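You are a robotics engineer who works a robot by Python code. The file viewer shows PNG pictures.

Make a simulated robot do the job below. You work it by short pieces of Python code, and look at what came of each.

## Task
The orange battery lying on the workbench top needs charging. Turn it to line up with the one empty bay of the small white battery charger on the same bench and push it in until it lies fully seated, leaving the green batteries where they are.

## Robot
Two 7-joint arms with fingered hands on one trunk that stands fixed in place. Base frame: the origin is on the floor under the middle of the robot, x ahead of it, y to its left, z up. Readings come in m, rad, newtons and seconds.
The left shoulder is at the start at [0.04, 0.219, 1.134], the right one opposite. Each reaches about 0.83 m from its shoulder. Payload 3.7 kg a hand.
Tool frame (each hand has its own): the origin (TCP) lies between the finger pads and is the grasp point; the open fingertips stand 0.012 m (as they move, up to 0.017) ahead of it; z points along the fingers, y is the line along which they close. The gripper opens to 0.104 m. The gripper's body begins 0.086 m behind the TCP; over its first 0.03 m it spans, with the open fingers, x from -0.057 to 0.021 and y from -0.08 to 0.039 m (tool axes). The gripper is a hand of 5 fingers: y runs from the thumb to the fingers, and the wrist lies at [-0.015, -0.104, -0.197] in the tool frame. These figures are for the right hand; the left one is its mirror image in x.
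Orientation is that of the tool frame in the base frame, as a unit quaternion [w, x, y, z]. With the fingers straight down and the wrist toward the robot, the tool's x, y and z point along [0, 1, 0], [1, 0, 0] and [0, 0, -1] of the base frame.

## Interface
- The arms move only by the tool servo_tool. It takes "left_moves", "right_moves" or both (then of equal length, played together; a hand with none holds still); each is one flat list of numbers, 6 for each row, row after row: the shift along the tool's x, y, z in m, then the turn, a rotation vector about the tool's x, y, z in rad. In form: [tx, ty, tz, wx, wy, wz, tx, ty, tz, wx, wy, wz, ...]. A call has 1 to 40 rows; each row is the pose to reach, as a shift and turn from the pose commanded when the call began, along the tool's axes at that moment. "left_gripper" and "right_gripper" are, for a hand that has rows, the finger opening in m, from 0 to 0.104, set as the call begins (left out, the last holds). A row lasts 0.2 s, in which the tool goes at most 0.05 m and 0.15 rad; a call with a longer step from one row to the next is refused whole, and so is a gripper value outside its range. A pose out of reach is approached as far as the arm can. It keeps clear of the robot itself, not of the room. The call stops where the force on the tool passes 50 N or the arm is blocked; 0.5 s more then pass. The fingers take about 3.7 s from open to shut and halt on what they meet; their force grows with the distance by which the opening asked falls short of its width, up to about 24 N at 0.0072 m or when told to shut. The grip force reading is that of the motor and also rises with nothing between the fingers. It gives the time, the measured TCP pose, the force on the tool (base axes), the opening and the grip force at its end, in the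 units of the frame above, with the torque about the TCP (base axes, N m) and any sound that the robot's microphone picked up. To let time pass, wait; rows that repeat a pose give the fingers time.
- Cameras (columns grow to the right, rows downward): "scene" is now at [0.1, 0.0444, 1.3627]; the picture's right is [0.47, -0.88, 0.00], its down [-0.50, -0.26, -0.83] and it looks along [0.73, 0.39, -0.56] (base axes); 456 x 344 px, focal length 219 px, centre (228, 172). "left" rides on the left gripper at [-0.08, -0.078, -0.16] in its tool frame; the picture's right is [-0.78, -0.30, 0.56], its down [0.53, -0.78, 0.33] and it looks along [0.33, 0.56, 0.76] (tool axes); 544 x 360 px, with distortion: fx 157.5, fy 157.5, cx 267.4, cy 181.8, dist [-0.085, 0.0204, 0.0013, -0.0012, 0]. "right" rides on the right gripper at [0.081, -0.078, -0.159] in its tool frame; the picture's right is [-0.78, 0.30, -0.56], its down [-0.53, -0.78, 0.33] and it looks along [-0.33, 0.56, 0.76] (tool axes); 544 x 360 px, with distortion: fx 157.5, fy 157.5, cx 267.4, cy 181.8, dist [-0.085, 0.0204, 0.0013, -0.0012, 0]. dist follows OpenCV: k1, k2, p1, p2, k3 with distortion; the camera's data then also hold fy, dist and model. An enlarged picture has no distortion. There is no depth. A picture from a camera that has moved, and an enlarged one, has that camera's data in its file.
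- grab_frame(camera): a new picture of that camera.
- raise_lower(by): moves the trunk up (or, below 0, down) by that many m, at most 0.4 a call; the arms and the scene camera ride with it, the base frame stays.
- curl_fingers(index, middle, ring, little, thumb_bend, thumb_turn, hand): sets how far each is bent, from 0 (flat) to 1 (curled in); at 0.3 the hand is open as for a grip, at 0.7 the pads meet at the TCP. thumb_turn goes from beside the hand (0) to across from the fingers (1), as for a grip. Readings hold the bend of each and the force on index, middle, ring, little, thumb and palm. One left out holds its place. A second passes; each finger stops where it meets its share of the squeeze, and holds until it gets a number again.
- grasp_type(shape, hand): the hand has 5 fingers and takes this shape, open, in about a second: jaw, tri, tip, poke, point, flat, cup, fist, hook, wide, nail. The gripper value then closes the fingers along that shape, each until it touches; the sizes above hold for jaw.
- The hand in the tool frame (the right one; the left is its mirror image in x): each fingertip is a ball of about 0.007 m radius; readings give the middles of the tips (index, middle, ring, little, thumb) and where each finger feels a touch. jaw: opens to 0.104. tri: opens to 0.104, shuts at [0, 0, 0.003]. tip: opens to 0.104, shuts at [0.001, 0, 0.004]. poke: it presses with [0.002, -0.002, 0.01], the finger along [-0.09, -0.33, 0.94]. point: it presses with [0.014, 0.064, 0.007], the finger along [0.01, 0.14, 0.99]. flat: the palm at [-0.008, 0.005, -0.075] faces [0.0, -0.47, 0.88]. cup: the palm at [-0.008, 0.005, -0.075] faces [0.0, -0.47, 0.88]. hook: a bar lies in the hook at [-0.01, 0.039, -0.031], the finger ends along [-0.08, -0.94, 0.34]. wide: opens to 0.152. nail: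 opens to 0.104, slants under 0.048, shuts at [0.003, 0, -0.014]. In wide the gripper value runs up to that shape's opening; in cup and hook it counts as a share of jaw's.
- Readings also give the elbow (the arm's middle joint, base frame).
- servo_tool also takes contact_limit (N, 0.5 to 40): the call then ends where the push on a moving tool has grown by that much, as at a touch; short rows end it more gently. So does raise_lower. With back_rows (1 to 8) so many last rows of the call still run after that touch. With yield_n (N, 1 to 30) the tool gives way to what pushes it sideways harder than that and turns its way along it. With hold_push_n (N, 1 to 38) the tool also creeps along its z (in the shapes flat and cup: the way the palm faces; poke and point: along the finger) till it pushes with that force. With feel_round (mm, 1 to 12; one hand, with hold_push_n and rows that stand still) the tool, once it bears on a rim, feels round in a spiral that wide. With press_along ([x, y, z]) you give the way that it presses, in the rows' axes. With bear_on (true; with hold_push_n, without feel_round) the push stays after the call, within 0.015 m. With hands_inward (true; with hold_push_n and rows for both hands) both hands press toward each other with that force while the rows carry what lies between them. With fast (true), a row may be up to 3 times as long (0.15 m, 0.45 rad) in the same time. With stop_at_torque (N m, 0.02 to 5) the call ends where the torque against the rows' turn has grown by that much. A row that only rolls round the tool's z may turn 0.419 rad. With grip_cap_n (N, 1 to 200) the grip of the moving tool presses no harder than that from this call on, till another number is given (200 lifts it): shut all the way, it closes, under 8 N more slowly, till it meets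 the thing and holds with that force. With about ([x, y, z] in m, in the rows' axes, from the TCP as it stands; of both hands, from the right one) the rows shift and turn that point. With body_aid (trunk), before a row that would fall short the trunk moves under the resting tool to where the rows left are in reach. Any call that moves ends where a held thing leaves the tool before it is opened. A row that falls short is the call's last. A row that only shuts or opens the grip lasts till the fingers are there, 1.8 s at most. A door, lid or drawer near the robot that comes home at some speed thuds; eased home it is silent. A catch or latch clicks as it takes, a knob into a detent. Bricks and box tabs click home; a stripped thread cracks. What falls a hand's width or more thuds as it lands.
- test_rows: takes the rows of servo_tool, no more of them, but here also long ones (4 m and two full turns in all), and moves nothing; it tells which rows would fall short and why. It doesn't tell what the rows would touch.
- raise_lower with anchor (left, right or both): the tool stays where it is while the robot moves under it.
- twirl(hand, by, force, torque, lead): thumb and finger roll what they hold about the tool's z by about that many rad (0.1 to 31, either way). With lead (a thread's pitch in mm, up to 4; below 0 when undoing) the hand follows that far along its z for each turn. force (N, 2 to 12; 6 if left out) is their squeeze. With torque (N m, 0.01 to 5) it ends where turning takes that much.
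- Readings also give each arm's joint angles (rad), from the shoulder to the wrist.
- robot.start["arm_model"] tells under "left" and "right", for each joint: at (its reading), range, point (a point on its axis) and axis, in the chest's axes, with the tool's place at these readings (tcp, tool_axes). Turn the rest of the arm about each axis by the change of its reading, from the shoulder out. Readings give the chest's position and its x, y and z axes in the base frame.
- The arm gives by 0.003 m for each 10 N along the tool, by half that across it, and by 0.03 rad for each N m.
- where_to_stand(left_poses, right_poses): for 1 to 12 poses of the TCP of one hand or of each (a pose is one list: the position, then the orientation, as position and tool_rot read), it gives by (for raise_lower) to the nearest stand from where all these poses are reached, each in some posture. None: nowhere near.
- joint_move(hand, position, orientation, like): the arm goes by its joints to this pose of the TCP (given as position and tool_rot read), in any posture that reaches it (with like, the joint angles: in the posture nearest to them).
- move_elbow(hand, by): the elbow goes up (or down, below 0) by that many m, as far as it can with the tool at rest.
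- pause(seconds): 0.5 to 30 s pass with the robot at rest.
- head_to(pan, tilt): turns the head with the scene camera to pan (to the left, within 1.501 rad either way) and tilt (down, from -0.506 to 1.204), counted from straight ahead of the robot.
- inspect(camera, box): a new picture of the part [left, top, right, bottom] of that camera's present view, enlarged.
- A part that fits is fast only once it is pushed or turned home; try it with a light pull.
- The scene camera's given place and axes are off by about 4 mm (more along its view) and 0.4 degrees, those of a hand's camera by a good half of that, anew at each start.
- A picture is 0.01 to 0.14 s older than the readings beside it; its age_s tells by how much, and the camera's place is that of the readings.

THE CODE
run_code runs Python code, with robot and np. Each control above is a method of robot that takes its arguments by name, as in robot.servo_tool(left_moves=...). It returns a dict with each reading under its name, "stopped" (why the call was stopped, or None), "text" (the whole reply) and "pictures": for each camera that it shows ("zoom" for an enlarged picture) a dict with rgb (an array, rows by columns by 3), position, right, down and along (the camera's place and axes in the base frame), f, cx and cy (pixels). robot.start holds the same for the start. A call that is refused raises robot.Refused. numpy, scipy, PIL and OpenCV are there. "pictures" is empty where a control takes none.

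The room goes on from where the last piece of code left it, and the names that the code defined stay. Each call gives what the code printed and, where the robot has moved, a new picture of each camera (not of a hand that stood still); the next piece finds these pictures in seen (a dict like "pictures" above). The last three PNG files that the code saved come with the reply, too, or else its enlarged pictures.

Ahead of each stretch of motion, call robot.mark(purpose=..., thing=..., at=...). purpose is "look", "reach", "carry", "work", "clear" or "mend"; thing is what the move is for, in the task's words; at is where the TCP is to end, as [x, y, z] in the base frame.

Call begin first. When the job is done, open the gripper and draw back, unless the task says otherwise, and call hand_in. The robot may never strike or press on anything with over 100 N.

Request:
begin()

```text
The code runs in /workdir/runs/start0.
time_s: 0.0
left_position: [0.3342, 0.3663, 1.1218]
left_tool_rot: [0.001, 0.707, 0.707, 0.0]
left_contact_force: [-0.8, -0.8, 0.1]
left_moment: [-0.01, 0.0, 0.02]
left_grip_width: 0.1036
left_grip_force: 0.0
left_shape: jaw
left_bend: [0.3, 0.3, 0.3, 0.3, 0.3, 0.97]
left_finger forces: [0.1, 0.0, 0.0, 0.1, 0.1, 0.0]
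left_fingertips: [[-0.0053, 0.0584, 0.003], [0.0107, 0.0584, 0.0038], [0.0277, 0.0605, -0.0008], [0.0432, 0.0572, -0.0192], [0.0, -0.0587, 0.0024]]
left_joint angles: [0.843, 1.627, -0.094, 2.211, 1.676, -1.62, 0.635]
left_elbow: [0.0408, 0.5375, 1.1607]
right_position: [0.3597, 0.0341, 1.196]
right_tool_rot: [-0.001, 0.707, 0.707, -0.001]
right_contact_force: [0.3, 0.1, 0.1]
right_moment: [0.02, 0.0, -0.01]
right_grip_width: 0.1037
right_grip_force: 0.0
right_shape: jaw
right_bend: [0.3, 0.3, 0.3, 0.3, 0.3, 0.97]
right_finger forces: [0.1, 0.0, 0.1, 0.0, 0.1, 0.0]
right_fingertips: [[0.0064, 0.0583, 0.0031], [-0.0112, 0.0598, 0.0043], [-0.0279, 0.0592, 0.0], [-0.0433, 0.0572, -0.0186], [-0.0004, -0.059, 0.002]]
right_joint angles: [2.416, 0.241, -1.529, 1.798, -1.363, 1.613, -1.574]
right_elbow: [0.2502, -0.2756, 1.3687]
trunk travel left (down, up): [-0.371, 0.1]
chest position: [0.0002, 0.0023, 1.1334]
chest axes: [[1.0, 0.0004, -0.0006], [-0.0004, 1.0, -0.0019], [0.0006, 0.0019, 1.0]]
head pan, tilt: [0.485, 0.595]
at 0 s; pictures: scene, right, left
```

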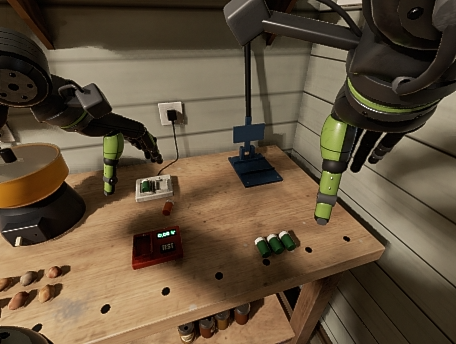

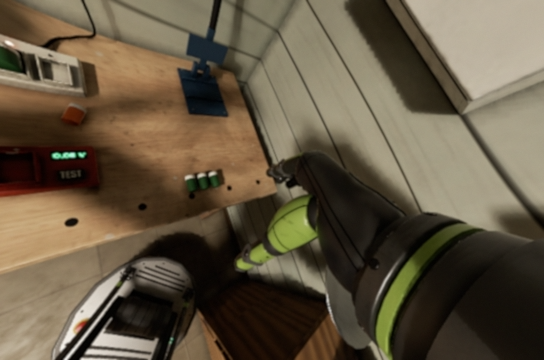

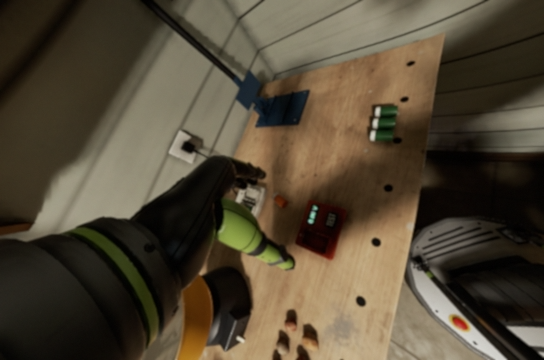

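```python
from PIL import Image
import cv2
print(robot.start.keys())
for k,v in robot.start['pictures'].items():
    print(k,{a:b for a,b in v.items() if a!='rgb'})
r=robot.inspect(camera='scene',box=[120,165,196,222])
z1=r['pictures']['zoom']
print(r['text']); print({a:b for a,b in z1.items() if a!='rgb'}, z1['rgb'].shape)
r=robot.inspect(camera='right',box=[0,20,130,140])
z2=r['pictures']['zoom']
print({a:b for a,b in z2.items() if a!='rgb'}, z2['rgb'].shape)
r=robot.inspect(camera='left',box=[220,165,310,225])
z3=r['pictures']['zoom']
print({a:b for a,b in z3.items() if a!='rgb'}, z3['rgb'].shape)
print(robot.start['arm_model'])
```

```text
dict_keys(['stopped', 'text', 'time_s', 'left_position', 'left_tool_rot', 'left_contact_force', 'left_moment', 'left_grip_width', 'left_grip_force', 'left_shape', 'left_bend', 'left_finger forces', 'left_fingertips', 'left_joint angles', 'left_elbow', 'right_position', 'right_tool_rot', 'right_contact_force', 'right_moment', 'right_grip_width', 'right_grip_force', 'right_shape', 'right_bend', 'right_finger forces', 'right_fingertips', 'right_joint angles', 'right_elbow', 'trunk travel left (down, up)', 'chest position', 'chest axes', 'head pan, tilt', 'pictures', 'arm_model'])
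scene {'position': array([0.1   , 0.0444, 1.3627]), 'right': array([ 0.4665, -0.8845,  0.0014]), 'down': array([-0.4969, -0.2634, -0.8269]), 'along': array([ 0.7318,  0.3851, -0.5623]), 'f': 218.7, 'cx': 228.0, 'cy': 172.0, 'age_s': 0.026}
right {'position': array([0.2817, 0.1156, 1.3552]), 'right': array([ 0.2968, -0.7755,  0.5571]), 'down': array([-0.777 , -0.5354, -0.3313]), 'along': array([ 0.5552, -0.3346, -0.7614]), 'f': 157.5, 'cx': 267.4, 'cy': 181.8, 'fy': 157.5, 'dist': array([-0.085 ,  0.0204,  0.0013, -0.0012,  0.    ]), 'model': 'radial', 'age_s': 0.03}
left {'position': array([0.2571, 0.2844, 1.2826]), 'right': array([-0.2948, -0.778 , -0.5548]), 'down': array([-0.7776,  0.5328, -0.3339]), 'along': array([ 0.5554,  0.3331, -0.762 ]), 'f': 157.5, 'cx': 267.4, 'cy': 181.8, 'fy': 157.5, 'dist': array([-0.085 ,  0.0204,  0.0013, -0.0012,  0.    ]), 'model': 'radial', 'age_s': 0.033}
6.00 times; it has an f, cx and cy of its own
{'position': array([0.1   , 0.0444, 1.3627]), 'right': array([ 0.4665, -0.8845,  0.0014]), 'down': array([-0.4969, -0.2634, -0.8269]), 'along': array([ 0.7318,  0.3851, -0.5623]), 'f': 1312.2, 'cx': 648.0, 'cy': 43.0, 'age_s': 0.026} (344, 456, 3)
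{'position': array([0.2817, 0.1156, 1.3552]), 'right': array([ 0.2968, -0.7755,  0.5571]), 'down': array([-0.777 , -0.5354, -0.3313]), 'along': array([ 0.5552, -0.3346, -0.7614]), 'f': 423.2, 'cx': 847.3, 'cy': 478.5, 'age_s': 0.03} (358, 544, 3)
{'position': array([0.2571, 0.2844, 1.2826]), 'right': array([-0.2948, -0.778 , -0.5548]), 'down': array([-0.7776,  0.5328, -0.3339]), 'along': array([ 0.5554,  0.3331, -0.762 ]), 'f': 930.1, 'cx': 285.9, 'cy': 99.9, 'age_s': 0.033} (358, 544, 3)
{'left': {'at': [0.84317, 1.62665, -0.09495, 2.21133, 1.67552, -1.62001, 0.636], 'range': [[-1.15192, 2.96706], [-0.40143, 2.56563], [-2.56563, 2.56563], [0.03491, 2.51327], [-2.86234, 2.86234], [-2.00713, 2.00713], [-3.00197, 3.00197]], 'point': [[0.0393, 0.1484, 0.0009], [0.0393, 0.217, 0.001], [0.0354, 0.312, 0.0047], [0.0408, 0.5337, 0.027], [0.1062, 0.4942, 0.0848], [0.2281, 0.376, 0.1888], [0.2612, 0.3762, 0.1449]], 'axis': [[0.0, -1.0, -0.0019], [0.6647, -0.0014, 0.7471], [0.0417, -0.9984, -0.039], [0.6796, 0.057, -0.7314], [-0.6122, 0.5934, -0.5226], [-0.4731, -0.8045, -0.3593], [-0.6027, -0.002, 0.798]], 'slides': [False, False, False, False, False, False, False], 'tcp': [0.3328, 0.3615, -0.0084], 'tool_axes': [[-0.0011, 1.0, 0.0016], [1.0, 0.0011, 0.0011], [0.0011, 0.0016, -1.0]]}, 'right': {'at': [2.41501, 0.24016, -1.52926, 1.79699, -1.3624, 1.61216, -1.57446], 'range': [[-1.15192, 2.96706], [-0.40143, 2.56563], [-2.56563, 2.56563], [0.03491, 2.51327], [-2.86234, 2.86234], [-2.00713, 2.00713], [-3.00197, 3.00197]], 'point': [[0.0393, -0.1528, 0.0003], [0.0393, -0.2213, 0.0002], [0.1007, -0.2441, 0.0693], [0.2464, -0.2778, 0.2346], [0.2576, -0.1845, 0.2533], [0.2533, 0.0144, 0.2611], [0.2865, 0.0145, 0.2172]], 'axis': [[0.0, -1.0, -0.0019], [0.7479, 0.0013, -0.6638], [0.6448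, -0.2393, 0.726], [-0.7538, -0.0416, 0.6558], [-0.0211, 0.999, 0.0391], [-0.7985, 0.0066, -0.602], [0.602, 0.0025, -0.7985]], 'slides': [False, False, False, False, False, False, False], 'tcp': [0.3578, 0.03, 0.064], 'tool_axes': [[0.0009, 1.0, 0.0038], [1.0, -0.0009, 0.0002], [0.0002, 0.0038, -1.0]]}}
at 0 s; pictures: 002_zoom.png, 003_zoom.png, 004_zoom.png
```

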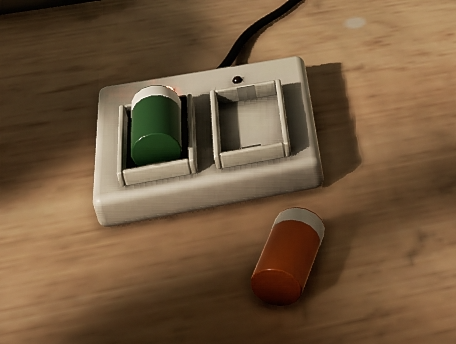

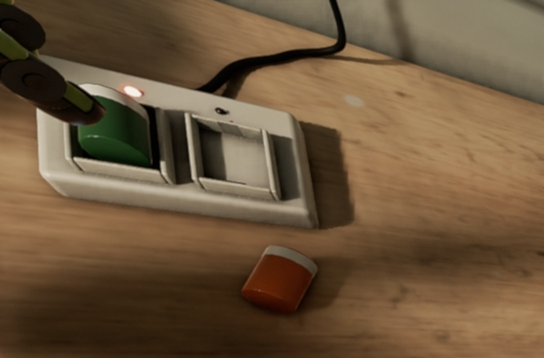

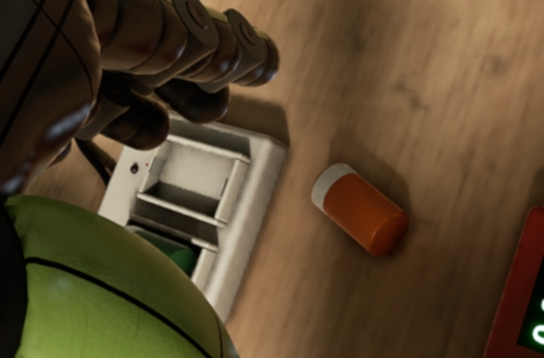

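```python
def up(p,name,s=3,crop=None):
    im=p['rgb']
    if crop: im=im[crop[1]:crop[3],crop[0]:crop[2]]
    im=cv2.resize(im,None,fx=s,fy=s,interpolation=cv2.INTER_CUBIC)
    Image.fromarray(im).save(name)
zr=robot.inspect(camera='right',box=[20,55,110,130])['pictures']['zoom']
print({a:b for a,b in zr.items() if a!='rgb'})
up(z1,'a.png',3);up(zr,'b.png',2);up(z3,'c.png',2)
```

```text
{'position': array([0.2817, 0.1156, 1.3552]), 'right': array([ 0.2968, -0.7755,  0.5571]), 'down': array([-0.777 , -0.5354, -0.3313]), 'along': array([ 0.5552, -0.3346, -0.7614]), 'f': 678.1, 'cx': 1208.3, 'cy': 600.5, 'age_s': 0.03}
at 0 s; pictures: a.png, b.png, c.png
```

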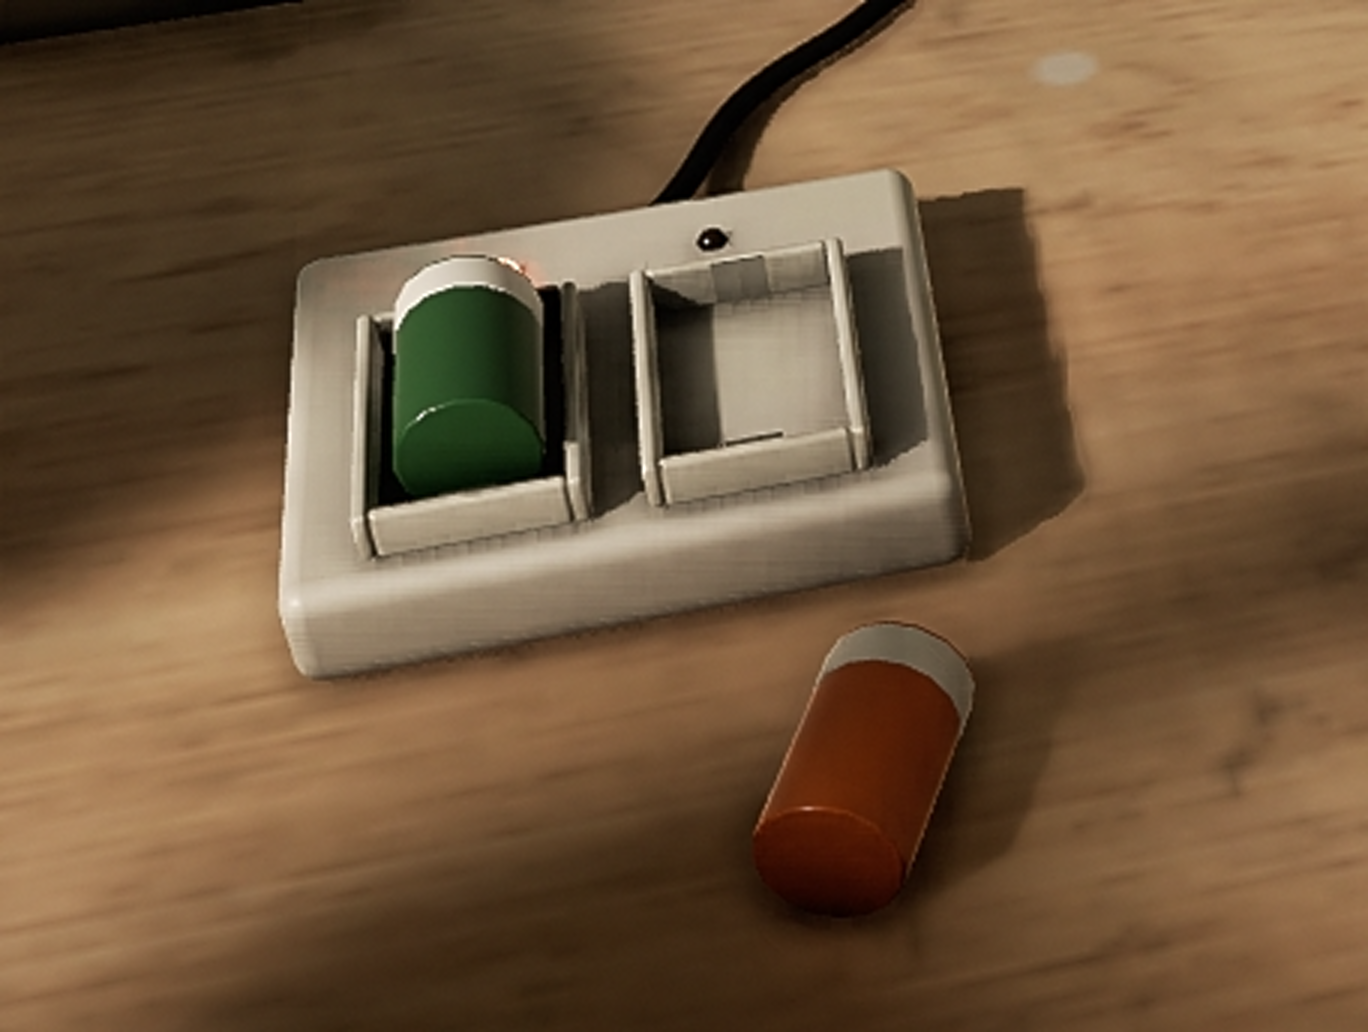

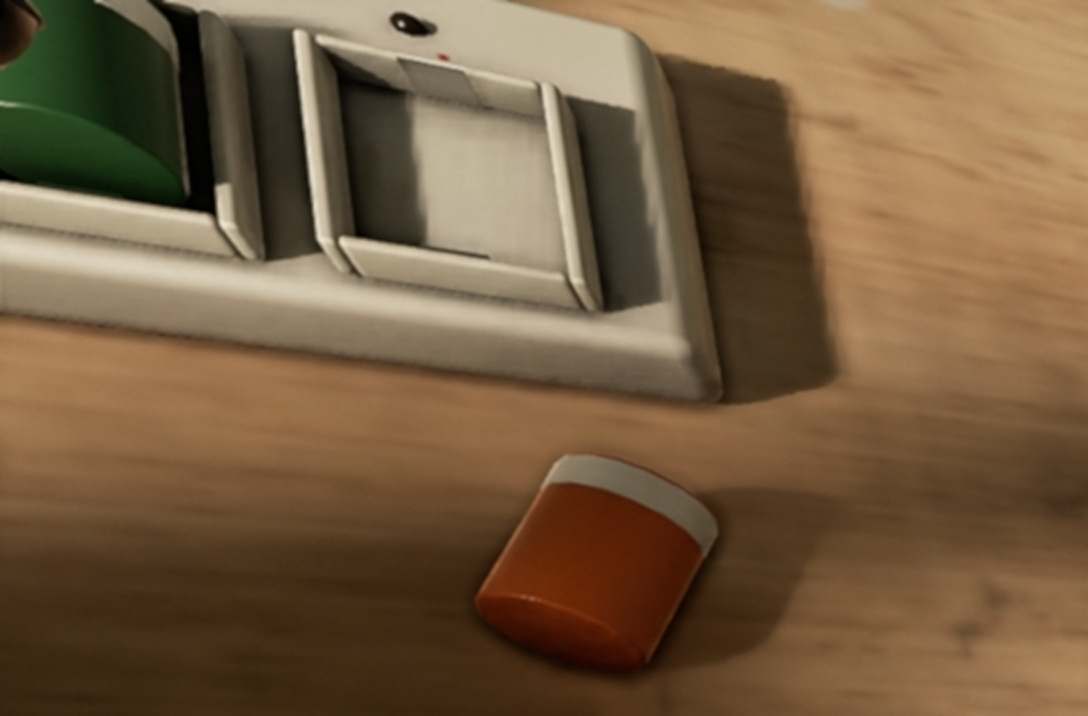

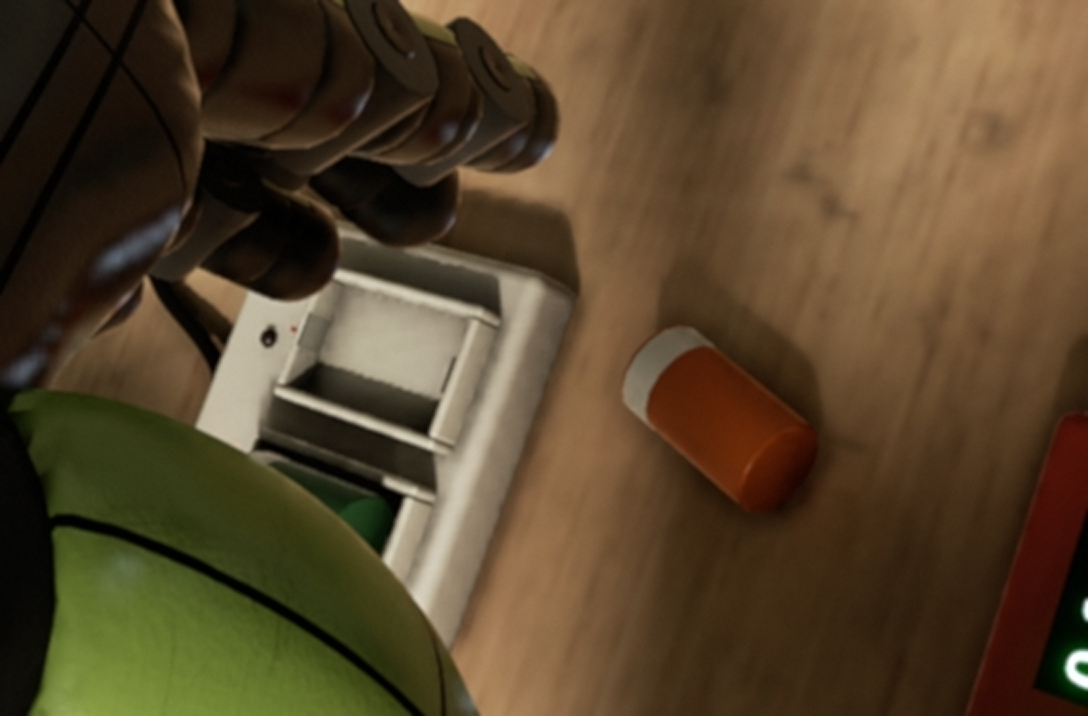

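```python
def ray(p,u,v,s=1):
    u=(u+0.5)/s-0.5; v=(v+0.5)/s-0.5
    d=p['along']+p['right']*(u-p['cx'])/p['f']+p['down']*(v-p['cy'])/p['f']
    return np.array(p['position']),d/np.linalg.norm(d)
def tri(rs):
    A=np.zeros((3,3));b=np.zeros(3)
    for o,d in rs:
        M=np.eye(3)-np.outer(d,d);A+=M;b+=M@o
    x=np.linalg.solve(A,b)
    return x,[round(1000*np.linalg.norm(np.cross(x-o,d)),1) for o,d in rs]
def proj(p,X,s=1):
    d=np.atleast_2d(X)-p['position']
    z=d@p['along']
    return (np.stack([d@p['right']/z*p['f']+p['cx'],d@p['down']/z*p['f']+p['cy']],1)+0.5)*s-0.5
def onz(r,z):
    o,d=r; return o+d*(z-o[2])/d[2]
np.set_printoptions(precision=4,suppress=True)
P={'FL':[(636,273),(300,32),(278,392)],'FR':[(835,241),(550,85),(337,272)],'NL':[(650,462),(327,240),(448,450)],'NR':[(860,430),(578,280),(497,320)],'LED':[(711,238),(405,22),(268,336)],
'batnear':[(828,862),(562,632),(780,468)],'baseNR':[(966,555),(718,400),(575,297)],'knot':[(1235,760),(968,632),(838,208)]}
for k,v in P.items():
    rs=[ray(z1,*v[0],3),ray(zr,*v[1],2),ray(z3,*v[2],2)]
    print(k,*tri(rs), tri(rs[1:])[0])
```

```text
FL [0.5323 0.5576 0.908 ] [np.float64(3.4), np.float64(2.6), np.float64(2.9)] [0.5282 0.5496 0.9169]
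FR [0.5546 0.5261 0.912 ] [np.float64(3.3), np.float64(4.2), np.float64(3.4)] [0.5519 0.5208 0.9182]
NL [0.484  0.5071 0.914 ] [np.float64(3.4), np.float64(4.2), np.float64(3.5)] [0.4815 0.5009 0.9216]
NR [0.5103 0.4821 0.9125] [np.float64(3.1), np.float64(4.5), np.float64(3.4)] [0.5076 0.4769 0.9198]
LED [0.5555 0.5608 0.9011] [np.float64(3.8), np.float64(2.3), np.float64(3.0)] [0.5506 0.5521 0.9111]
batnear [0.44   0.4328 0.8892] [np.float64(4.1), np.float64(2.7), np.float64(3.6)] [0.4358 0.4248 0.9045]
baseNR [0.522  0.473  0.8784] [np.float64(3.6), np.float64(2.4), np.float64(2.8)] [0.5177 0.4664 0.8891]
knot [0.4995 0.394  0.8797] [np.float64(3.8), np.float64(2.8), np.float64(2.8)] [0.4961 0.3894 0.8901]
at 0 s; pictures: none, as the robot has not moved
```

```python
def Z(cam,box): return robot.inspect(camera=cam,box=box)['pictures']['zoom']
s2=Z('scene',[120,200,320,330]); r2=Z('right',[0,130,270,250]); l2=Z('left',[280,50,440,320])
up(s2,'a.png',3);up(r2,'b.png',2);up(l2,'c.png',2)
```

```text
at 0 s; pictures: a.png, b.png, c.png
```

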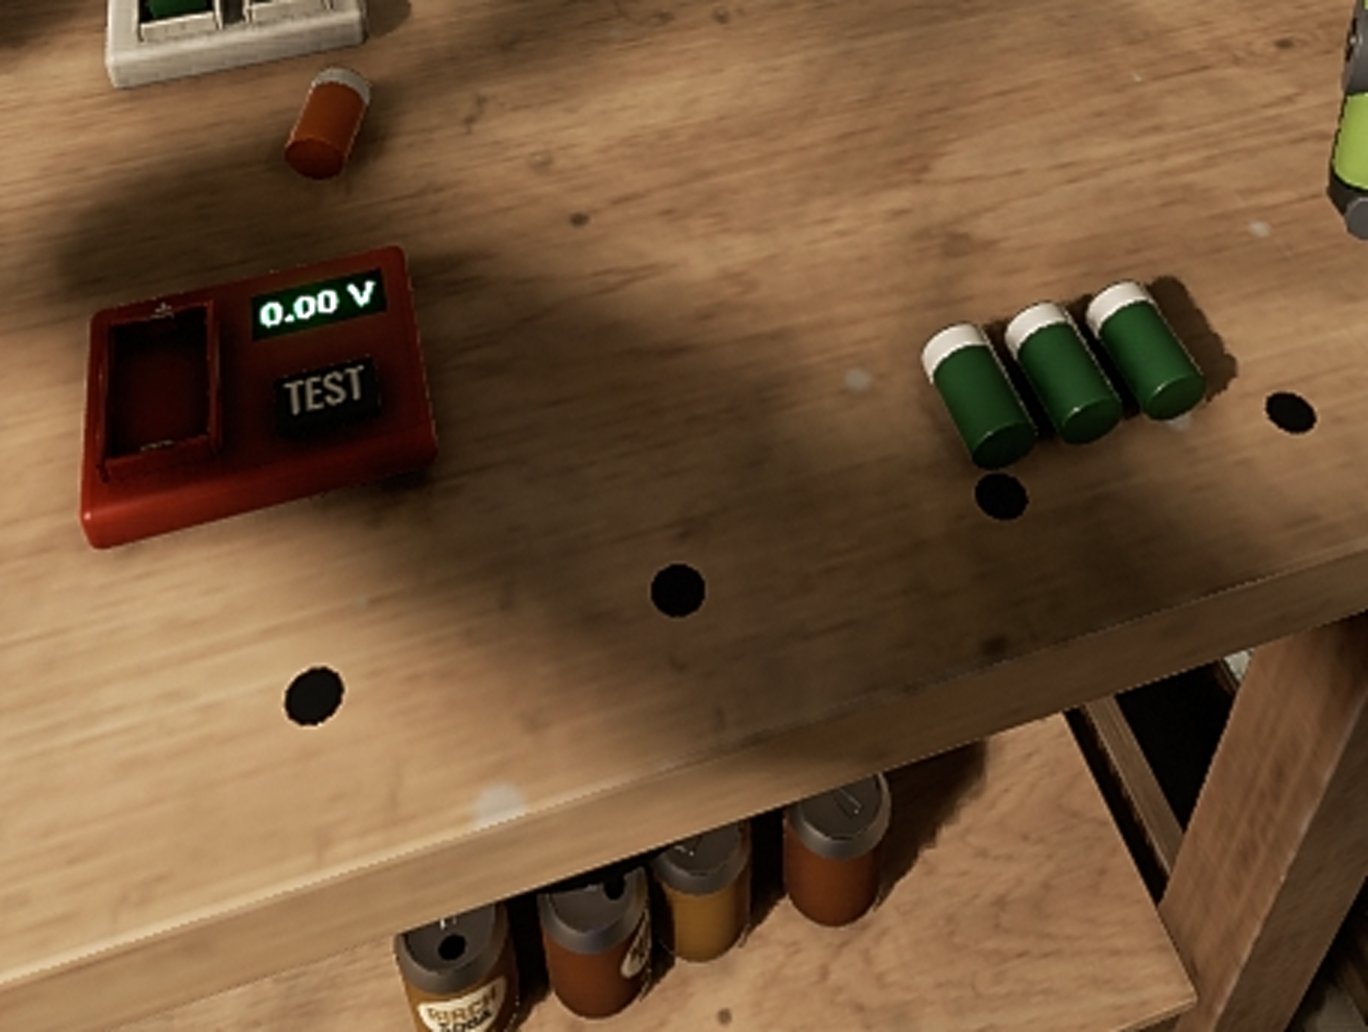

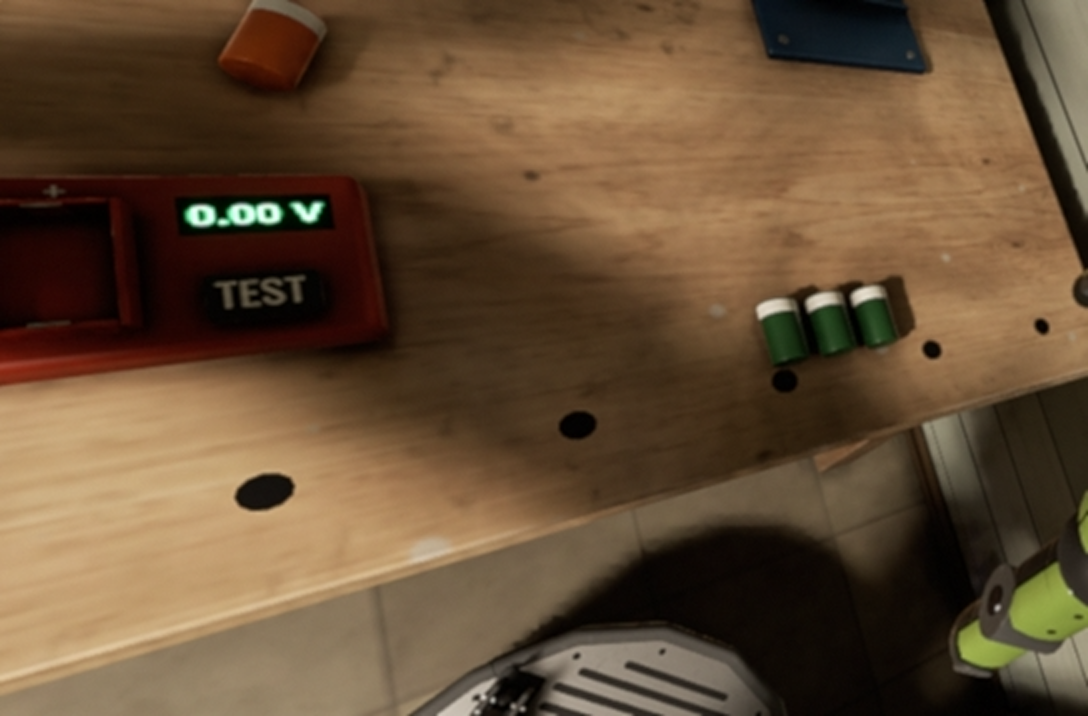

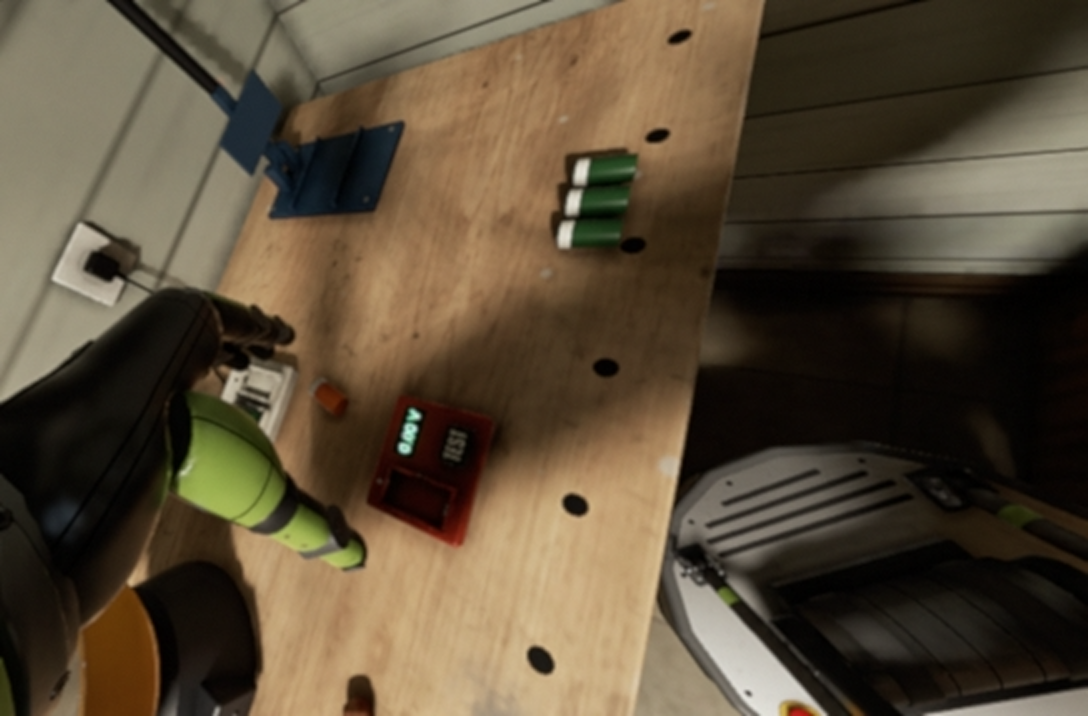

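```python
from scipy.optimize import least_squares
from scipy.spatial.transform import Rotation as Ro
obs=[] # name, cam, pic, u,v,s
for k,v in P.items():
    if k in('baseNR','knot'): continue
    for c,p,s,uv in zip(['scene','right','left'],[z1,zr,z3],[3,2,2],v): obs.append((k,c,p,uv,s, 2 if k=='LED' else 4))
T={'h1':[(314,695.5),(264.5,492),(575,504.5)],'h2':[(678,590),(577.5,425),(606,367.5)],'h3':[(1001,496),(785,381),(633,245)],'h4':[(1291,412),(932,349.5),(657.5,135.5)],'h5':[None,(1041.5,326),(680,36.5)],'sp1':[(579,219),(531,175),(415,336)],'sp2':[(858,379),(716,311),(546,273)],'sp3':[(1259,229),(946,258),(563,119)]}
for k,v in T.items():
    for c,p,s,uv in zip(['scene','right','left'],[s2,r2,l2],[3,2,2],v):
        if uv: obs.append((k,c,p,uv,s,1))
cams=['scene','right','left']
def corr(p,e):
    B=np.stack([p['right'],p['down'],p['along']],1)
    q=dict(p); q['position']=p['position']+B@e[:3]
    B2=B@Ro.from_rotvec(e[3:]).as_matrix()
    q['right'],q['down'],q['along']=B2.T
    return q
def BA(obs,table):
    names=sorted(set(o[0] for o in obs))
    X0=[tri([ray(o[2],*o[3],o[4]) for o in obs if o[0]==n])[0] for n in names]
    sig=np.array([[.003,.003,.005,.005,.005,.005],[.002,.002,.003,.003,.003,.003],[.002,.002,.003,.003,.003,.003]])
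    def f(x):
        E=x[:18].reshape(3,6);zt=x[18];X=x[19:].reshape(-1,3)
        r=[(E/sig).ravel()]
        for n,c,p,uv,s,sg in obs:
            r.append((proj(corr(p,E[cams.index(c)]),X[names.index(n)],s)[0]-uv)/sg)
        r.append([(X[names.index(n)][2]-zt)/0.0003 for n in table if n in names])
        return np.concatenate(r)
    s=least_squares(f,np.r_[np.zeros(18),0.88,np.ravel(X0)],x_scale=0.001)
    C=np.linalg.inv(s.jac.T@s.jac)
    print('cost',s.cost,'zt',s.x[18],'+-',np.sqrt(C[18,18]))
    return dict(zip(cams,s.x[:18].reshape(3,6))),s.x[18],dict(zip(names,s.x[19:].reshape(-1,3))),s
E,zt,X,s=BA(obs,list(T))
print(E)
for k in X: print(k,X[k])
```

```text
cost 22.932487858657236 zt 0.8745631031857556 +- 0.006708990287850545
{'scene': array([-0.0005, -0.0023,  0.0055,  0.0001,  0.0038, -0.0057]), 'right': array([ 0.0013,  0.0013,  0.0025,  0.0022,  0.0009, -0.0034]), 'left': array([-0.0008,  0.0015, -0.0007, -0.0009, -0.0016,  0.0062])}
FL [0.5363 0.5604 0.9033]
FR [0.5592 0.5293 0.907 ]
LED [0.5599 0.5642 0.8958]
NL [0.4881 0.5099 0.909 ]
NR [0.5143 0.4844 0.908 ]
batnear [0.4428 0.4342 0.8851]
h1 [0.2642 0.2814 0.8746]
h2 [0.3499 0.196  0.8746]
h3 [0.4358 0.1106 0.8746]
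h4 [0.5219 0.025  0.8746]
h5 [ 0.6075 -0.0605  0.8746]
sp1 [0.4764 0.3178 0.8745]
sp2 [0.4575 0.1771 0.8746]
sp3 [0.6108 0.0554 0.8745]
at 0 s; pictures: none, as the robot has not moved
```

```python
def circ(c,yaw,r,n=90,pitch=0):
    a=np.array([np.cos(yaw)*np.cos(pitch),np.sin(yaw)*np.cos(pitch),np.sin(pitch)]);b=np.array([-np.sin(yaw),np.cos(yaw),0]);u=np.cross(a,b)
    t=np.linspace(0,2*np.pi,n+1)
    return c+r*(np.outer(np.cos(t),b)+np.outer(np.sin(t),u))
def dpoly(pts,poly):
    pts=np.atleast_2d(np.array(pts,float));A=poly[:-1];D=poly[1:]-A
    t=np.clip(((pts[:,None]-A)*D).sum(2)/(D*D).sum(1),0,1)
    return np.linalg.norm(pts[:,None]-A-t[...,None]*D,axis=2).min(1)
cz1,czr,cz3=corr(z1,E['scene']),corr(zr,E['right']),corr(z3,E['left'])
bo=[(cz1,3,-1,[(810,807),(753,850),(845,916),(905,868),(775,818),(870,825),(780,898),(888,903)]),
(cz1,3,1,[(890,621),(973,685),(830,650),(940,635)]),
(czr,2,-1,[(476,603),(510,597),(580,613),(640,660),(590,667),(520,645)]),(czr,2,1,[(580,454),(640,467),(700,502),(717,530)]),
(cz3,2,-1,[(745,490),(800,428),(817,450),(760,512),(795,492),(762,452)]),(cz3,2,1,[(623,390),(640,348),(680,326)])]
def f(x):
    c=np.array([x[0],x[1],zt+x[3]]);a=np.array([np.cos(x[2]),np.sin(x[2]),0])
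    return np.concatenate([dpoly(pts,proj(p,circ(c+sg*a*x[4]/2,x[2],x[3]),s)) for p,s,sg,pts in bo])
s=least_squares(f,[0.465,0.44,0.4,0.014,0.05],x_scale=[.001,.001,.02,.001,.001]);print(s.x,np.degrees(s.x[2]),s.fun.round(1))
bat=s.x
# green cell
go=[(cz1,3,-1,[(465,398),(410,422),(393,465),(520,412),(545,455)]),(cz1,3,1,[(465,256),(410,280),(525,277),(396,305)]),(czr,2,-1,[(10,102),(90,120),(160,158),(188,195)])]
def f(x):
    c=np.array([x[0],x[1],x[3]]);a=np.array([np.cos(x[2]),np.sin(x[2]),0])
    return np.concatenate([dpoly(pts,proj(p,circ(c+sg*a*bat[4]/2,x[2],bat[3]),s)) for p,s,sg,pts in go])
s=least_squares(f,[0.485,0.56,0.8,0.91],x_scale=[.001,.001,.02,.001]);print(s.x,np.degrees(s.x[2]),s.fun.round(1))
for nm,uv in {'FL':(636,273),'FR':(835,241),'NL':(650,462),'NR':(860,430),'gNL':(358,515),'gFL':(364,318),'gNR':(573,479),'gFR':(568,284)}.items(): print(nm,onz(ray(cz1,*uv,3),0.905))
```

```text
[0.4624 0.4423 0.4388 0.0126 0.0466] 25.140109048992976 [0.3 0.7 0.4 2.3 2.4 1.3 2.1 0.9 0.9 0.5 2.6 0.  0.5 1.8 1.8 2.1 0.4 2.3
 1.9 0.7 0.6 3.9 0.9 1.5 5.5 0.1 2.7 1.7 3.1 2.6 0.2]
[0.4923 0.5592 0.7974 0.9074] 45.68628841543827 [2.2 2.1 3.4 0.8 1.  1.3 1.3 0.1 0.8 0.5 0.2 0.8 2.6]
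FL [0.535  0.5586 0.905 ]
FR [0.5617 0.5318 0.905 ]
NL [0.4923 0.5152 0.905 ]
NR [0.5177 0.4878 0.905 ]
gNL [0.4561 0.5504 0.905 ]
gFL [0.4993 0.594  0.905 ]
gNR [0.482 0.524 0.905]
gFR [0.526  0.5676 0.905 ]
at 0 s; pictures: none, as the robot has not moved
```

```python
s3=Z('scene',[0,110,180,260]); l3=Z('left',[150,240,300,360])
up(s3,'a.png',2);up(l3,'b.png',2)
def Rq(q): return Ro.from_quat([q[1],q[2],q[3],q[0]]).as_matrix()
def qR(R):
    q=Ro.from_matrix(R).as_quat(); return [q[3],q[0],q[1],q[2]]
def Rdown(ax_deg):
    a=np.radians(ax_deg); x=np.array([np.cos(a),np.sin(a),0]); z=np.array([0,0,-1.]); return np.stack([x,np.cross(z,x),z],1)
def row(p0,R0,p,R): return list(R0.T@(np.array(p)-p0))+list(Ro.from_matrix(R0.T@R).as_rotvec())
st=robot.start
p0=np.array(st['left_position']);R0=Rq(st['left_tool_rot'])
W=[([0.462,0.442,0.97],25),([0.462,0.442,0.893],25),([0.48,0.46,0.95],30),([0.527,0.523,0.95],45),([0.527,0.523,0.912],45),([0.5,0.5,1.03],45)]
print(robot.test_rows(left_moves=sum([row(p0,R0,p,Rdown(a)) for p,a in W],[]))['text'])
print(robot.where_to_stand(left_poses=[list(p)+qR(Rdown(a)) for p,a in W])['text'])
am=st['arm_model']['left']
cp=np.array(st['chest position']);cA=np.array(st['chest axes']).T
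def fk(q):
    pts=np.array(am['point']+[am['tcp']]);ax=np.array(am['axis']);TA=np.array(am['tool_axes']).T
    for i in range(7):
        R=Ro.from_rotvec(ax[i]/np.linalg.norm(ax[i])*(q[i]-am['at'][i])).as_matrix()
        pts[i+1:]=(pts[i+1:]-pts[i])@R.T+pts[i];ax[i+1:]=ax[i+1:]@R.T;TA=R@TA
    return pts@cA.T+cp,cA@TA
def ik(p,R,q0):
    def f(q):
        P_,A=fk(q);return np.r_[P_[-1]-p,0.3*Ro.from_matrix(A.T@R).as_rotvec(),0.002*(q-q0)]
    rg=np.array(am['range']);return least_squares(f,q0,bounds=(rg[:,0],rg[:,1])).x
q=np.array(am['at'])
for p,a in W:
    q=ik(p,Rdown(a),q);P_,A=fk(q);print(q.round(2),P_[3],P_[5],P_[6],P_[7])
```

```text
every row is in reach
left fingertips at the last pose, as now bent (base frame): [[0.536, 0.453, 1.029], [0.549, 0.464, 1.028], [0.562, 0.476, 1.032], [0.57, 0.488, 1.051], [0.458, 0.54, 1.03]]
by: 0.0
[ 0.85  1.09 -0.31  1.3   1.68 -1.75 -1.04] [0.1674 0.4971 1.0478] [0.4315 0.543  1.1673] [0.4454 0.513  1.1234] [0.462 0.442 0.97 ]
[ 0.66  1.07 -0.3   1.3   1.67 -1.59 -1.15] [0.1501 0.4953 1.022 ] [0.4315 0.543  1.0903] [0.4454 0.5131 1.0464] [0.462 0.442 0.893]
[ 0.86  1.06 -0.33  1.21  1.62 -1.69 -1.06] [0.1741 0.4926 1.0438] [0.4408 0.558  1.1473] [0.4573 0.5294 1.1034] [0.48 0.46 0.95]
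[ 1.11  0.97 -0.42  0.82  1.43 -1.62 -1.1 ] [0.2134 0.4768 1.0675] [0.4638 0.6075 1.1473] [0.4871 0.5841 1.1034] [0.527 0.523 0.95 ]
[ 1.02  0.97 -0.41  0.82  1.45 -1.56 -1.14] [0.2081 0.4756 1.0514] [0.4638 0.6075 1.1093] [0.4871 0.5841 1.0654] [0.527 0.523 0.912]
[ 1.16  1.05 -0.39  1.05  1.48 -1.76 -0.88] [0.1982 0.4902 1.0849] [0.4368 0.5845 1.2273] [0.4601 0.5611 1.1834] [0.5  0.5  1.03]
at 0 s; pictures: scene, a.png, b.png
```

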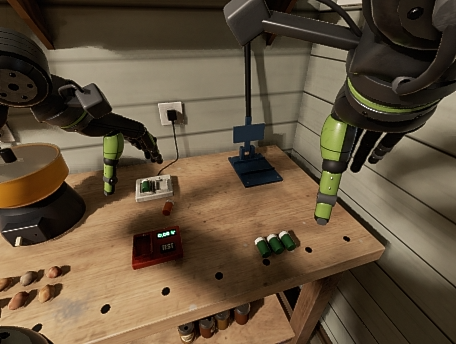

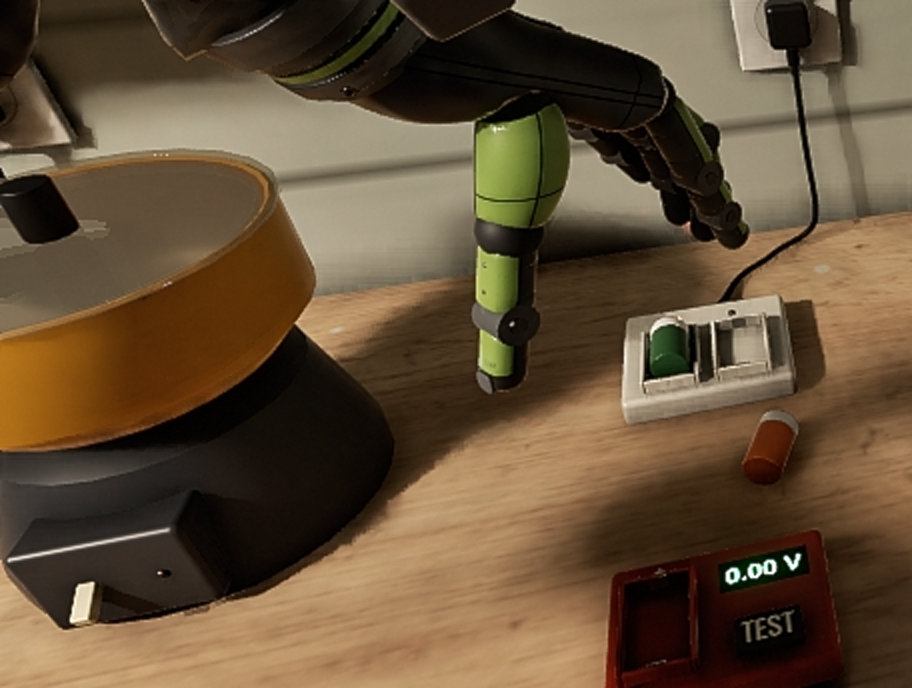

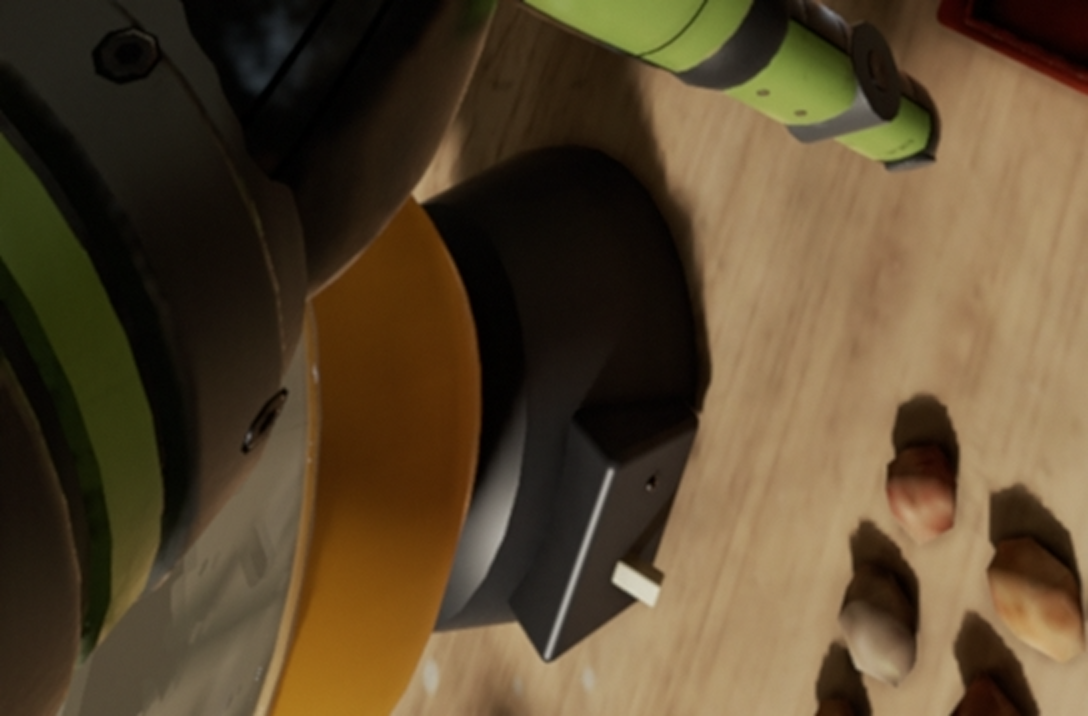

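```python
cs3,cl3=corr(s3,E['scene']),corr(l3,E['left'])
pts=[onz(ray(cs3,*uv,2),zt) for uv in [(394,455),(375,500),(330,545),(270,580),(225,597)]]+[onz(ray(cl3,*uv,2),zt) for uv in [(600,152),(650,200),(685,280),(698,370)]]
pts=np.array(pts);print(pts)
s=least_squares(lambda x:np.linalg.norm(pts[:,:2]-x[:2],axis=1)-x[2],[0.25,0.7,0.1]);print(s.x);tc=s.x
def hc(c,r,z):
    t=np.linspace(0,2*np.pi,91);return np.stack([c[0]+r*np.cos(t),c[1]+r*np.sin(t),z+0*t],1)
def f(x): return np.r_[dpoly([(60,168),(190,151),(275,185),(240,243),(130,298),(10,335)],proj(cs3,hc(x[2:],x[0],x[1]),2)),dpoly([(320,400),(310,520),(280,700)],proj(cl3,hc(x[2:],x[0],x[1]),2)),(x[2:]-tc[:2])*1000]
s=least_squares(f,[0.11,1.04,tc[0],tc[1]],x_scale=0.001);print(s.x,s.fun)
```

```text
[[0.3433 0.6745 0.8746]
 [0.3111 0.6463 0.8746]
 [0.2745 0.6348 0.8746]
 [0.2413 0.6397 0.8746]
 [0.2216 0.6501 0.8746]
 [0.3509 0.6885 0.8746]
 [0.316  0.6571 0.8746]
 [0.2742 0.6435 0.8746]
 [0.2363 0.6465 0.8746]]
[0.2669 0.7351 0.0962]
[0.1002 1.0739 0.2663 0.7361] [ 1.0912  0.8379  0.2978  3.819   1.3788  1.8102  1.1802  5.406   2.2812
 -0.6325  1.0202]
at 0 s; pictures: none, as the robot has not moved
```

```python
last=st
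def show(r):
    global last
    last=r
    print('stopped',r['stopped'])
    print('\n'.join(l for l in r['text'].split('\n') if not l.startswith('right_') and not l.startswith('head') and not l.startswith('trunk') and not l.startswith('chest axes')))
def pose(r=None):
    r=r or last
    return np.array(r['left_position']),Rq(r['left_tool_rot'])
def ease(t): return 0.5-0.5*np.cos(np.pi*t)
def path(p1,R1,n,ctrl=(),frm=None):
    p0,R0=frm or pose()
    C=[p0]+[np.array(c) for c in ctrl]+[np.array(p1)]
    rv=Ro.from_matrix(R0.T@R1).as_rotvec();rows=[]
    for i in range(1,n+1):
        t=ease(i/n);Q=list(C)
        while len(Q)>1: Q=[a*(1-t)+b*t for a,b in zip(Q[:-1],Q[1:])]
        rows+=list(R0.T@(Q[0]-p0))+list(rv*t)
    return [float(v) for v in rows]
hov=[0.4605,0.4414,0.955]
robot.mark(purpose='reach',thing='orange battery',at=[0.4605,0.4414,0.893])
r=robot.grasp_type(shape='tri',hand='left');last=r
r=robot.servo_tool(left_moves=path(hov,Rdown(25),14,ctrl=[[0.45,0.435,1.07]]),left_gripper=0.05);show(r)
rh=r
```

```text
stopped None
time_s: 4.8
left_position: [0.4625, 0.4397, 0.9566]
left_tool_rot: [0.002, 0.976, 0.218, -0.002]
left_contact_force: [0.7, 0.6, -0.7]
left_moment: [0.02, -0.04, -0.03]
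left_grip_width: 0.0494
left_grip_force: 0.3
left_shape: tri
left_bend: [0.51, 0.51, 0.95, 0.96, 0.5, 1.0]
left_finger forces: [0.0, 0.0, 0.1, 0.0, 0.0, 0.0]
left_fingertips: [[-0.0092, 0.0318, 0.0037], [0.0087, 0.0321, 0.0042], [0.0255, -0.0072, -0.0551], [0.0365, -0.008, -0.0618], [0.0001, -0.0325, 0.0027]]
left_joint angles: [0.848, 1.14, -0.408, 1.33, 1.752, -1.66, -1.045]
left_elbow: [0.1585, 0.5023, 1.0552]
left joints allow a turn about the tool's z of: [1.745, -4.014]
chest position: [0.0021, 0.0029, 1.1338]
at 5 s; pictures: scene, left
```

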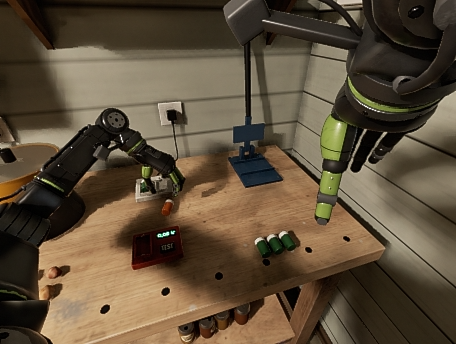

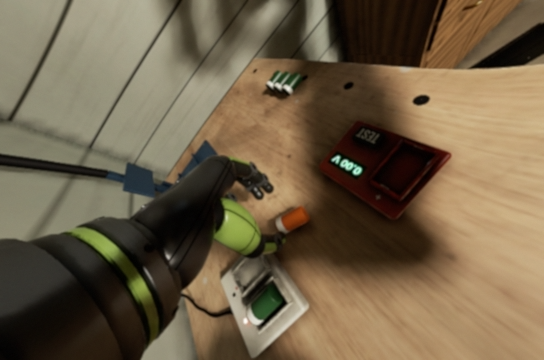

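```python
l4=Z('left',[240,185,330,245]); l5=Z('left',[210,245,320,335]); l6=Z('left',[240,55,440,185])
up(l4,'a.png',2);up(l5,'b.png',2);up(l6,'c.png',2)
print({a:b for a,b in l4.items() if a!='rgb'})
print({a:b for a,b in rh['pictures'].get('left',{}).items() if a!='rgb'})
print(robot.grab_frame(camera='left')['text'])
```

```text
{'position': array([0.3577, 0.4746, 1.1172]), 'right': array([-0.8301, -0.0637, -0.554 ]), 'down': array([ 0.153 ,  0.9293, -0.336 ]), 'along': array([ 0.5362, -0.3636, -0.7618]), 'f': 915.5, 'cx': 165.6, 'cy': -18.7, 'age_s': 0.036}
{}
taken
at 5 s; pictures: a.png, b.png, c.png
```

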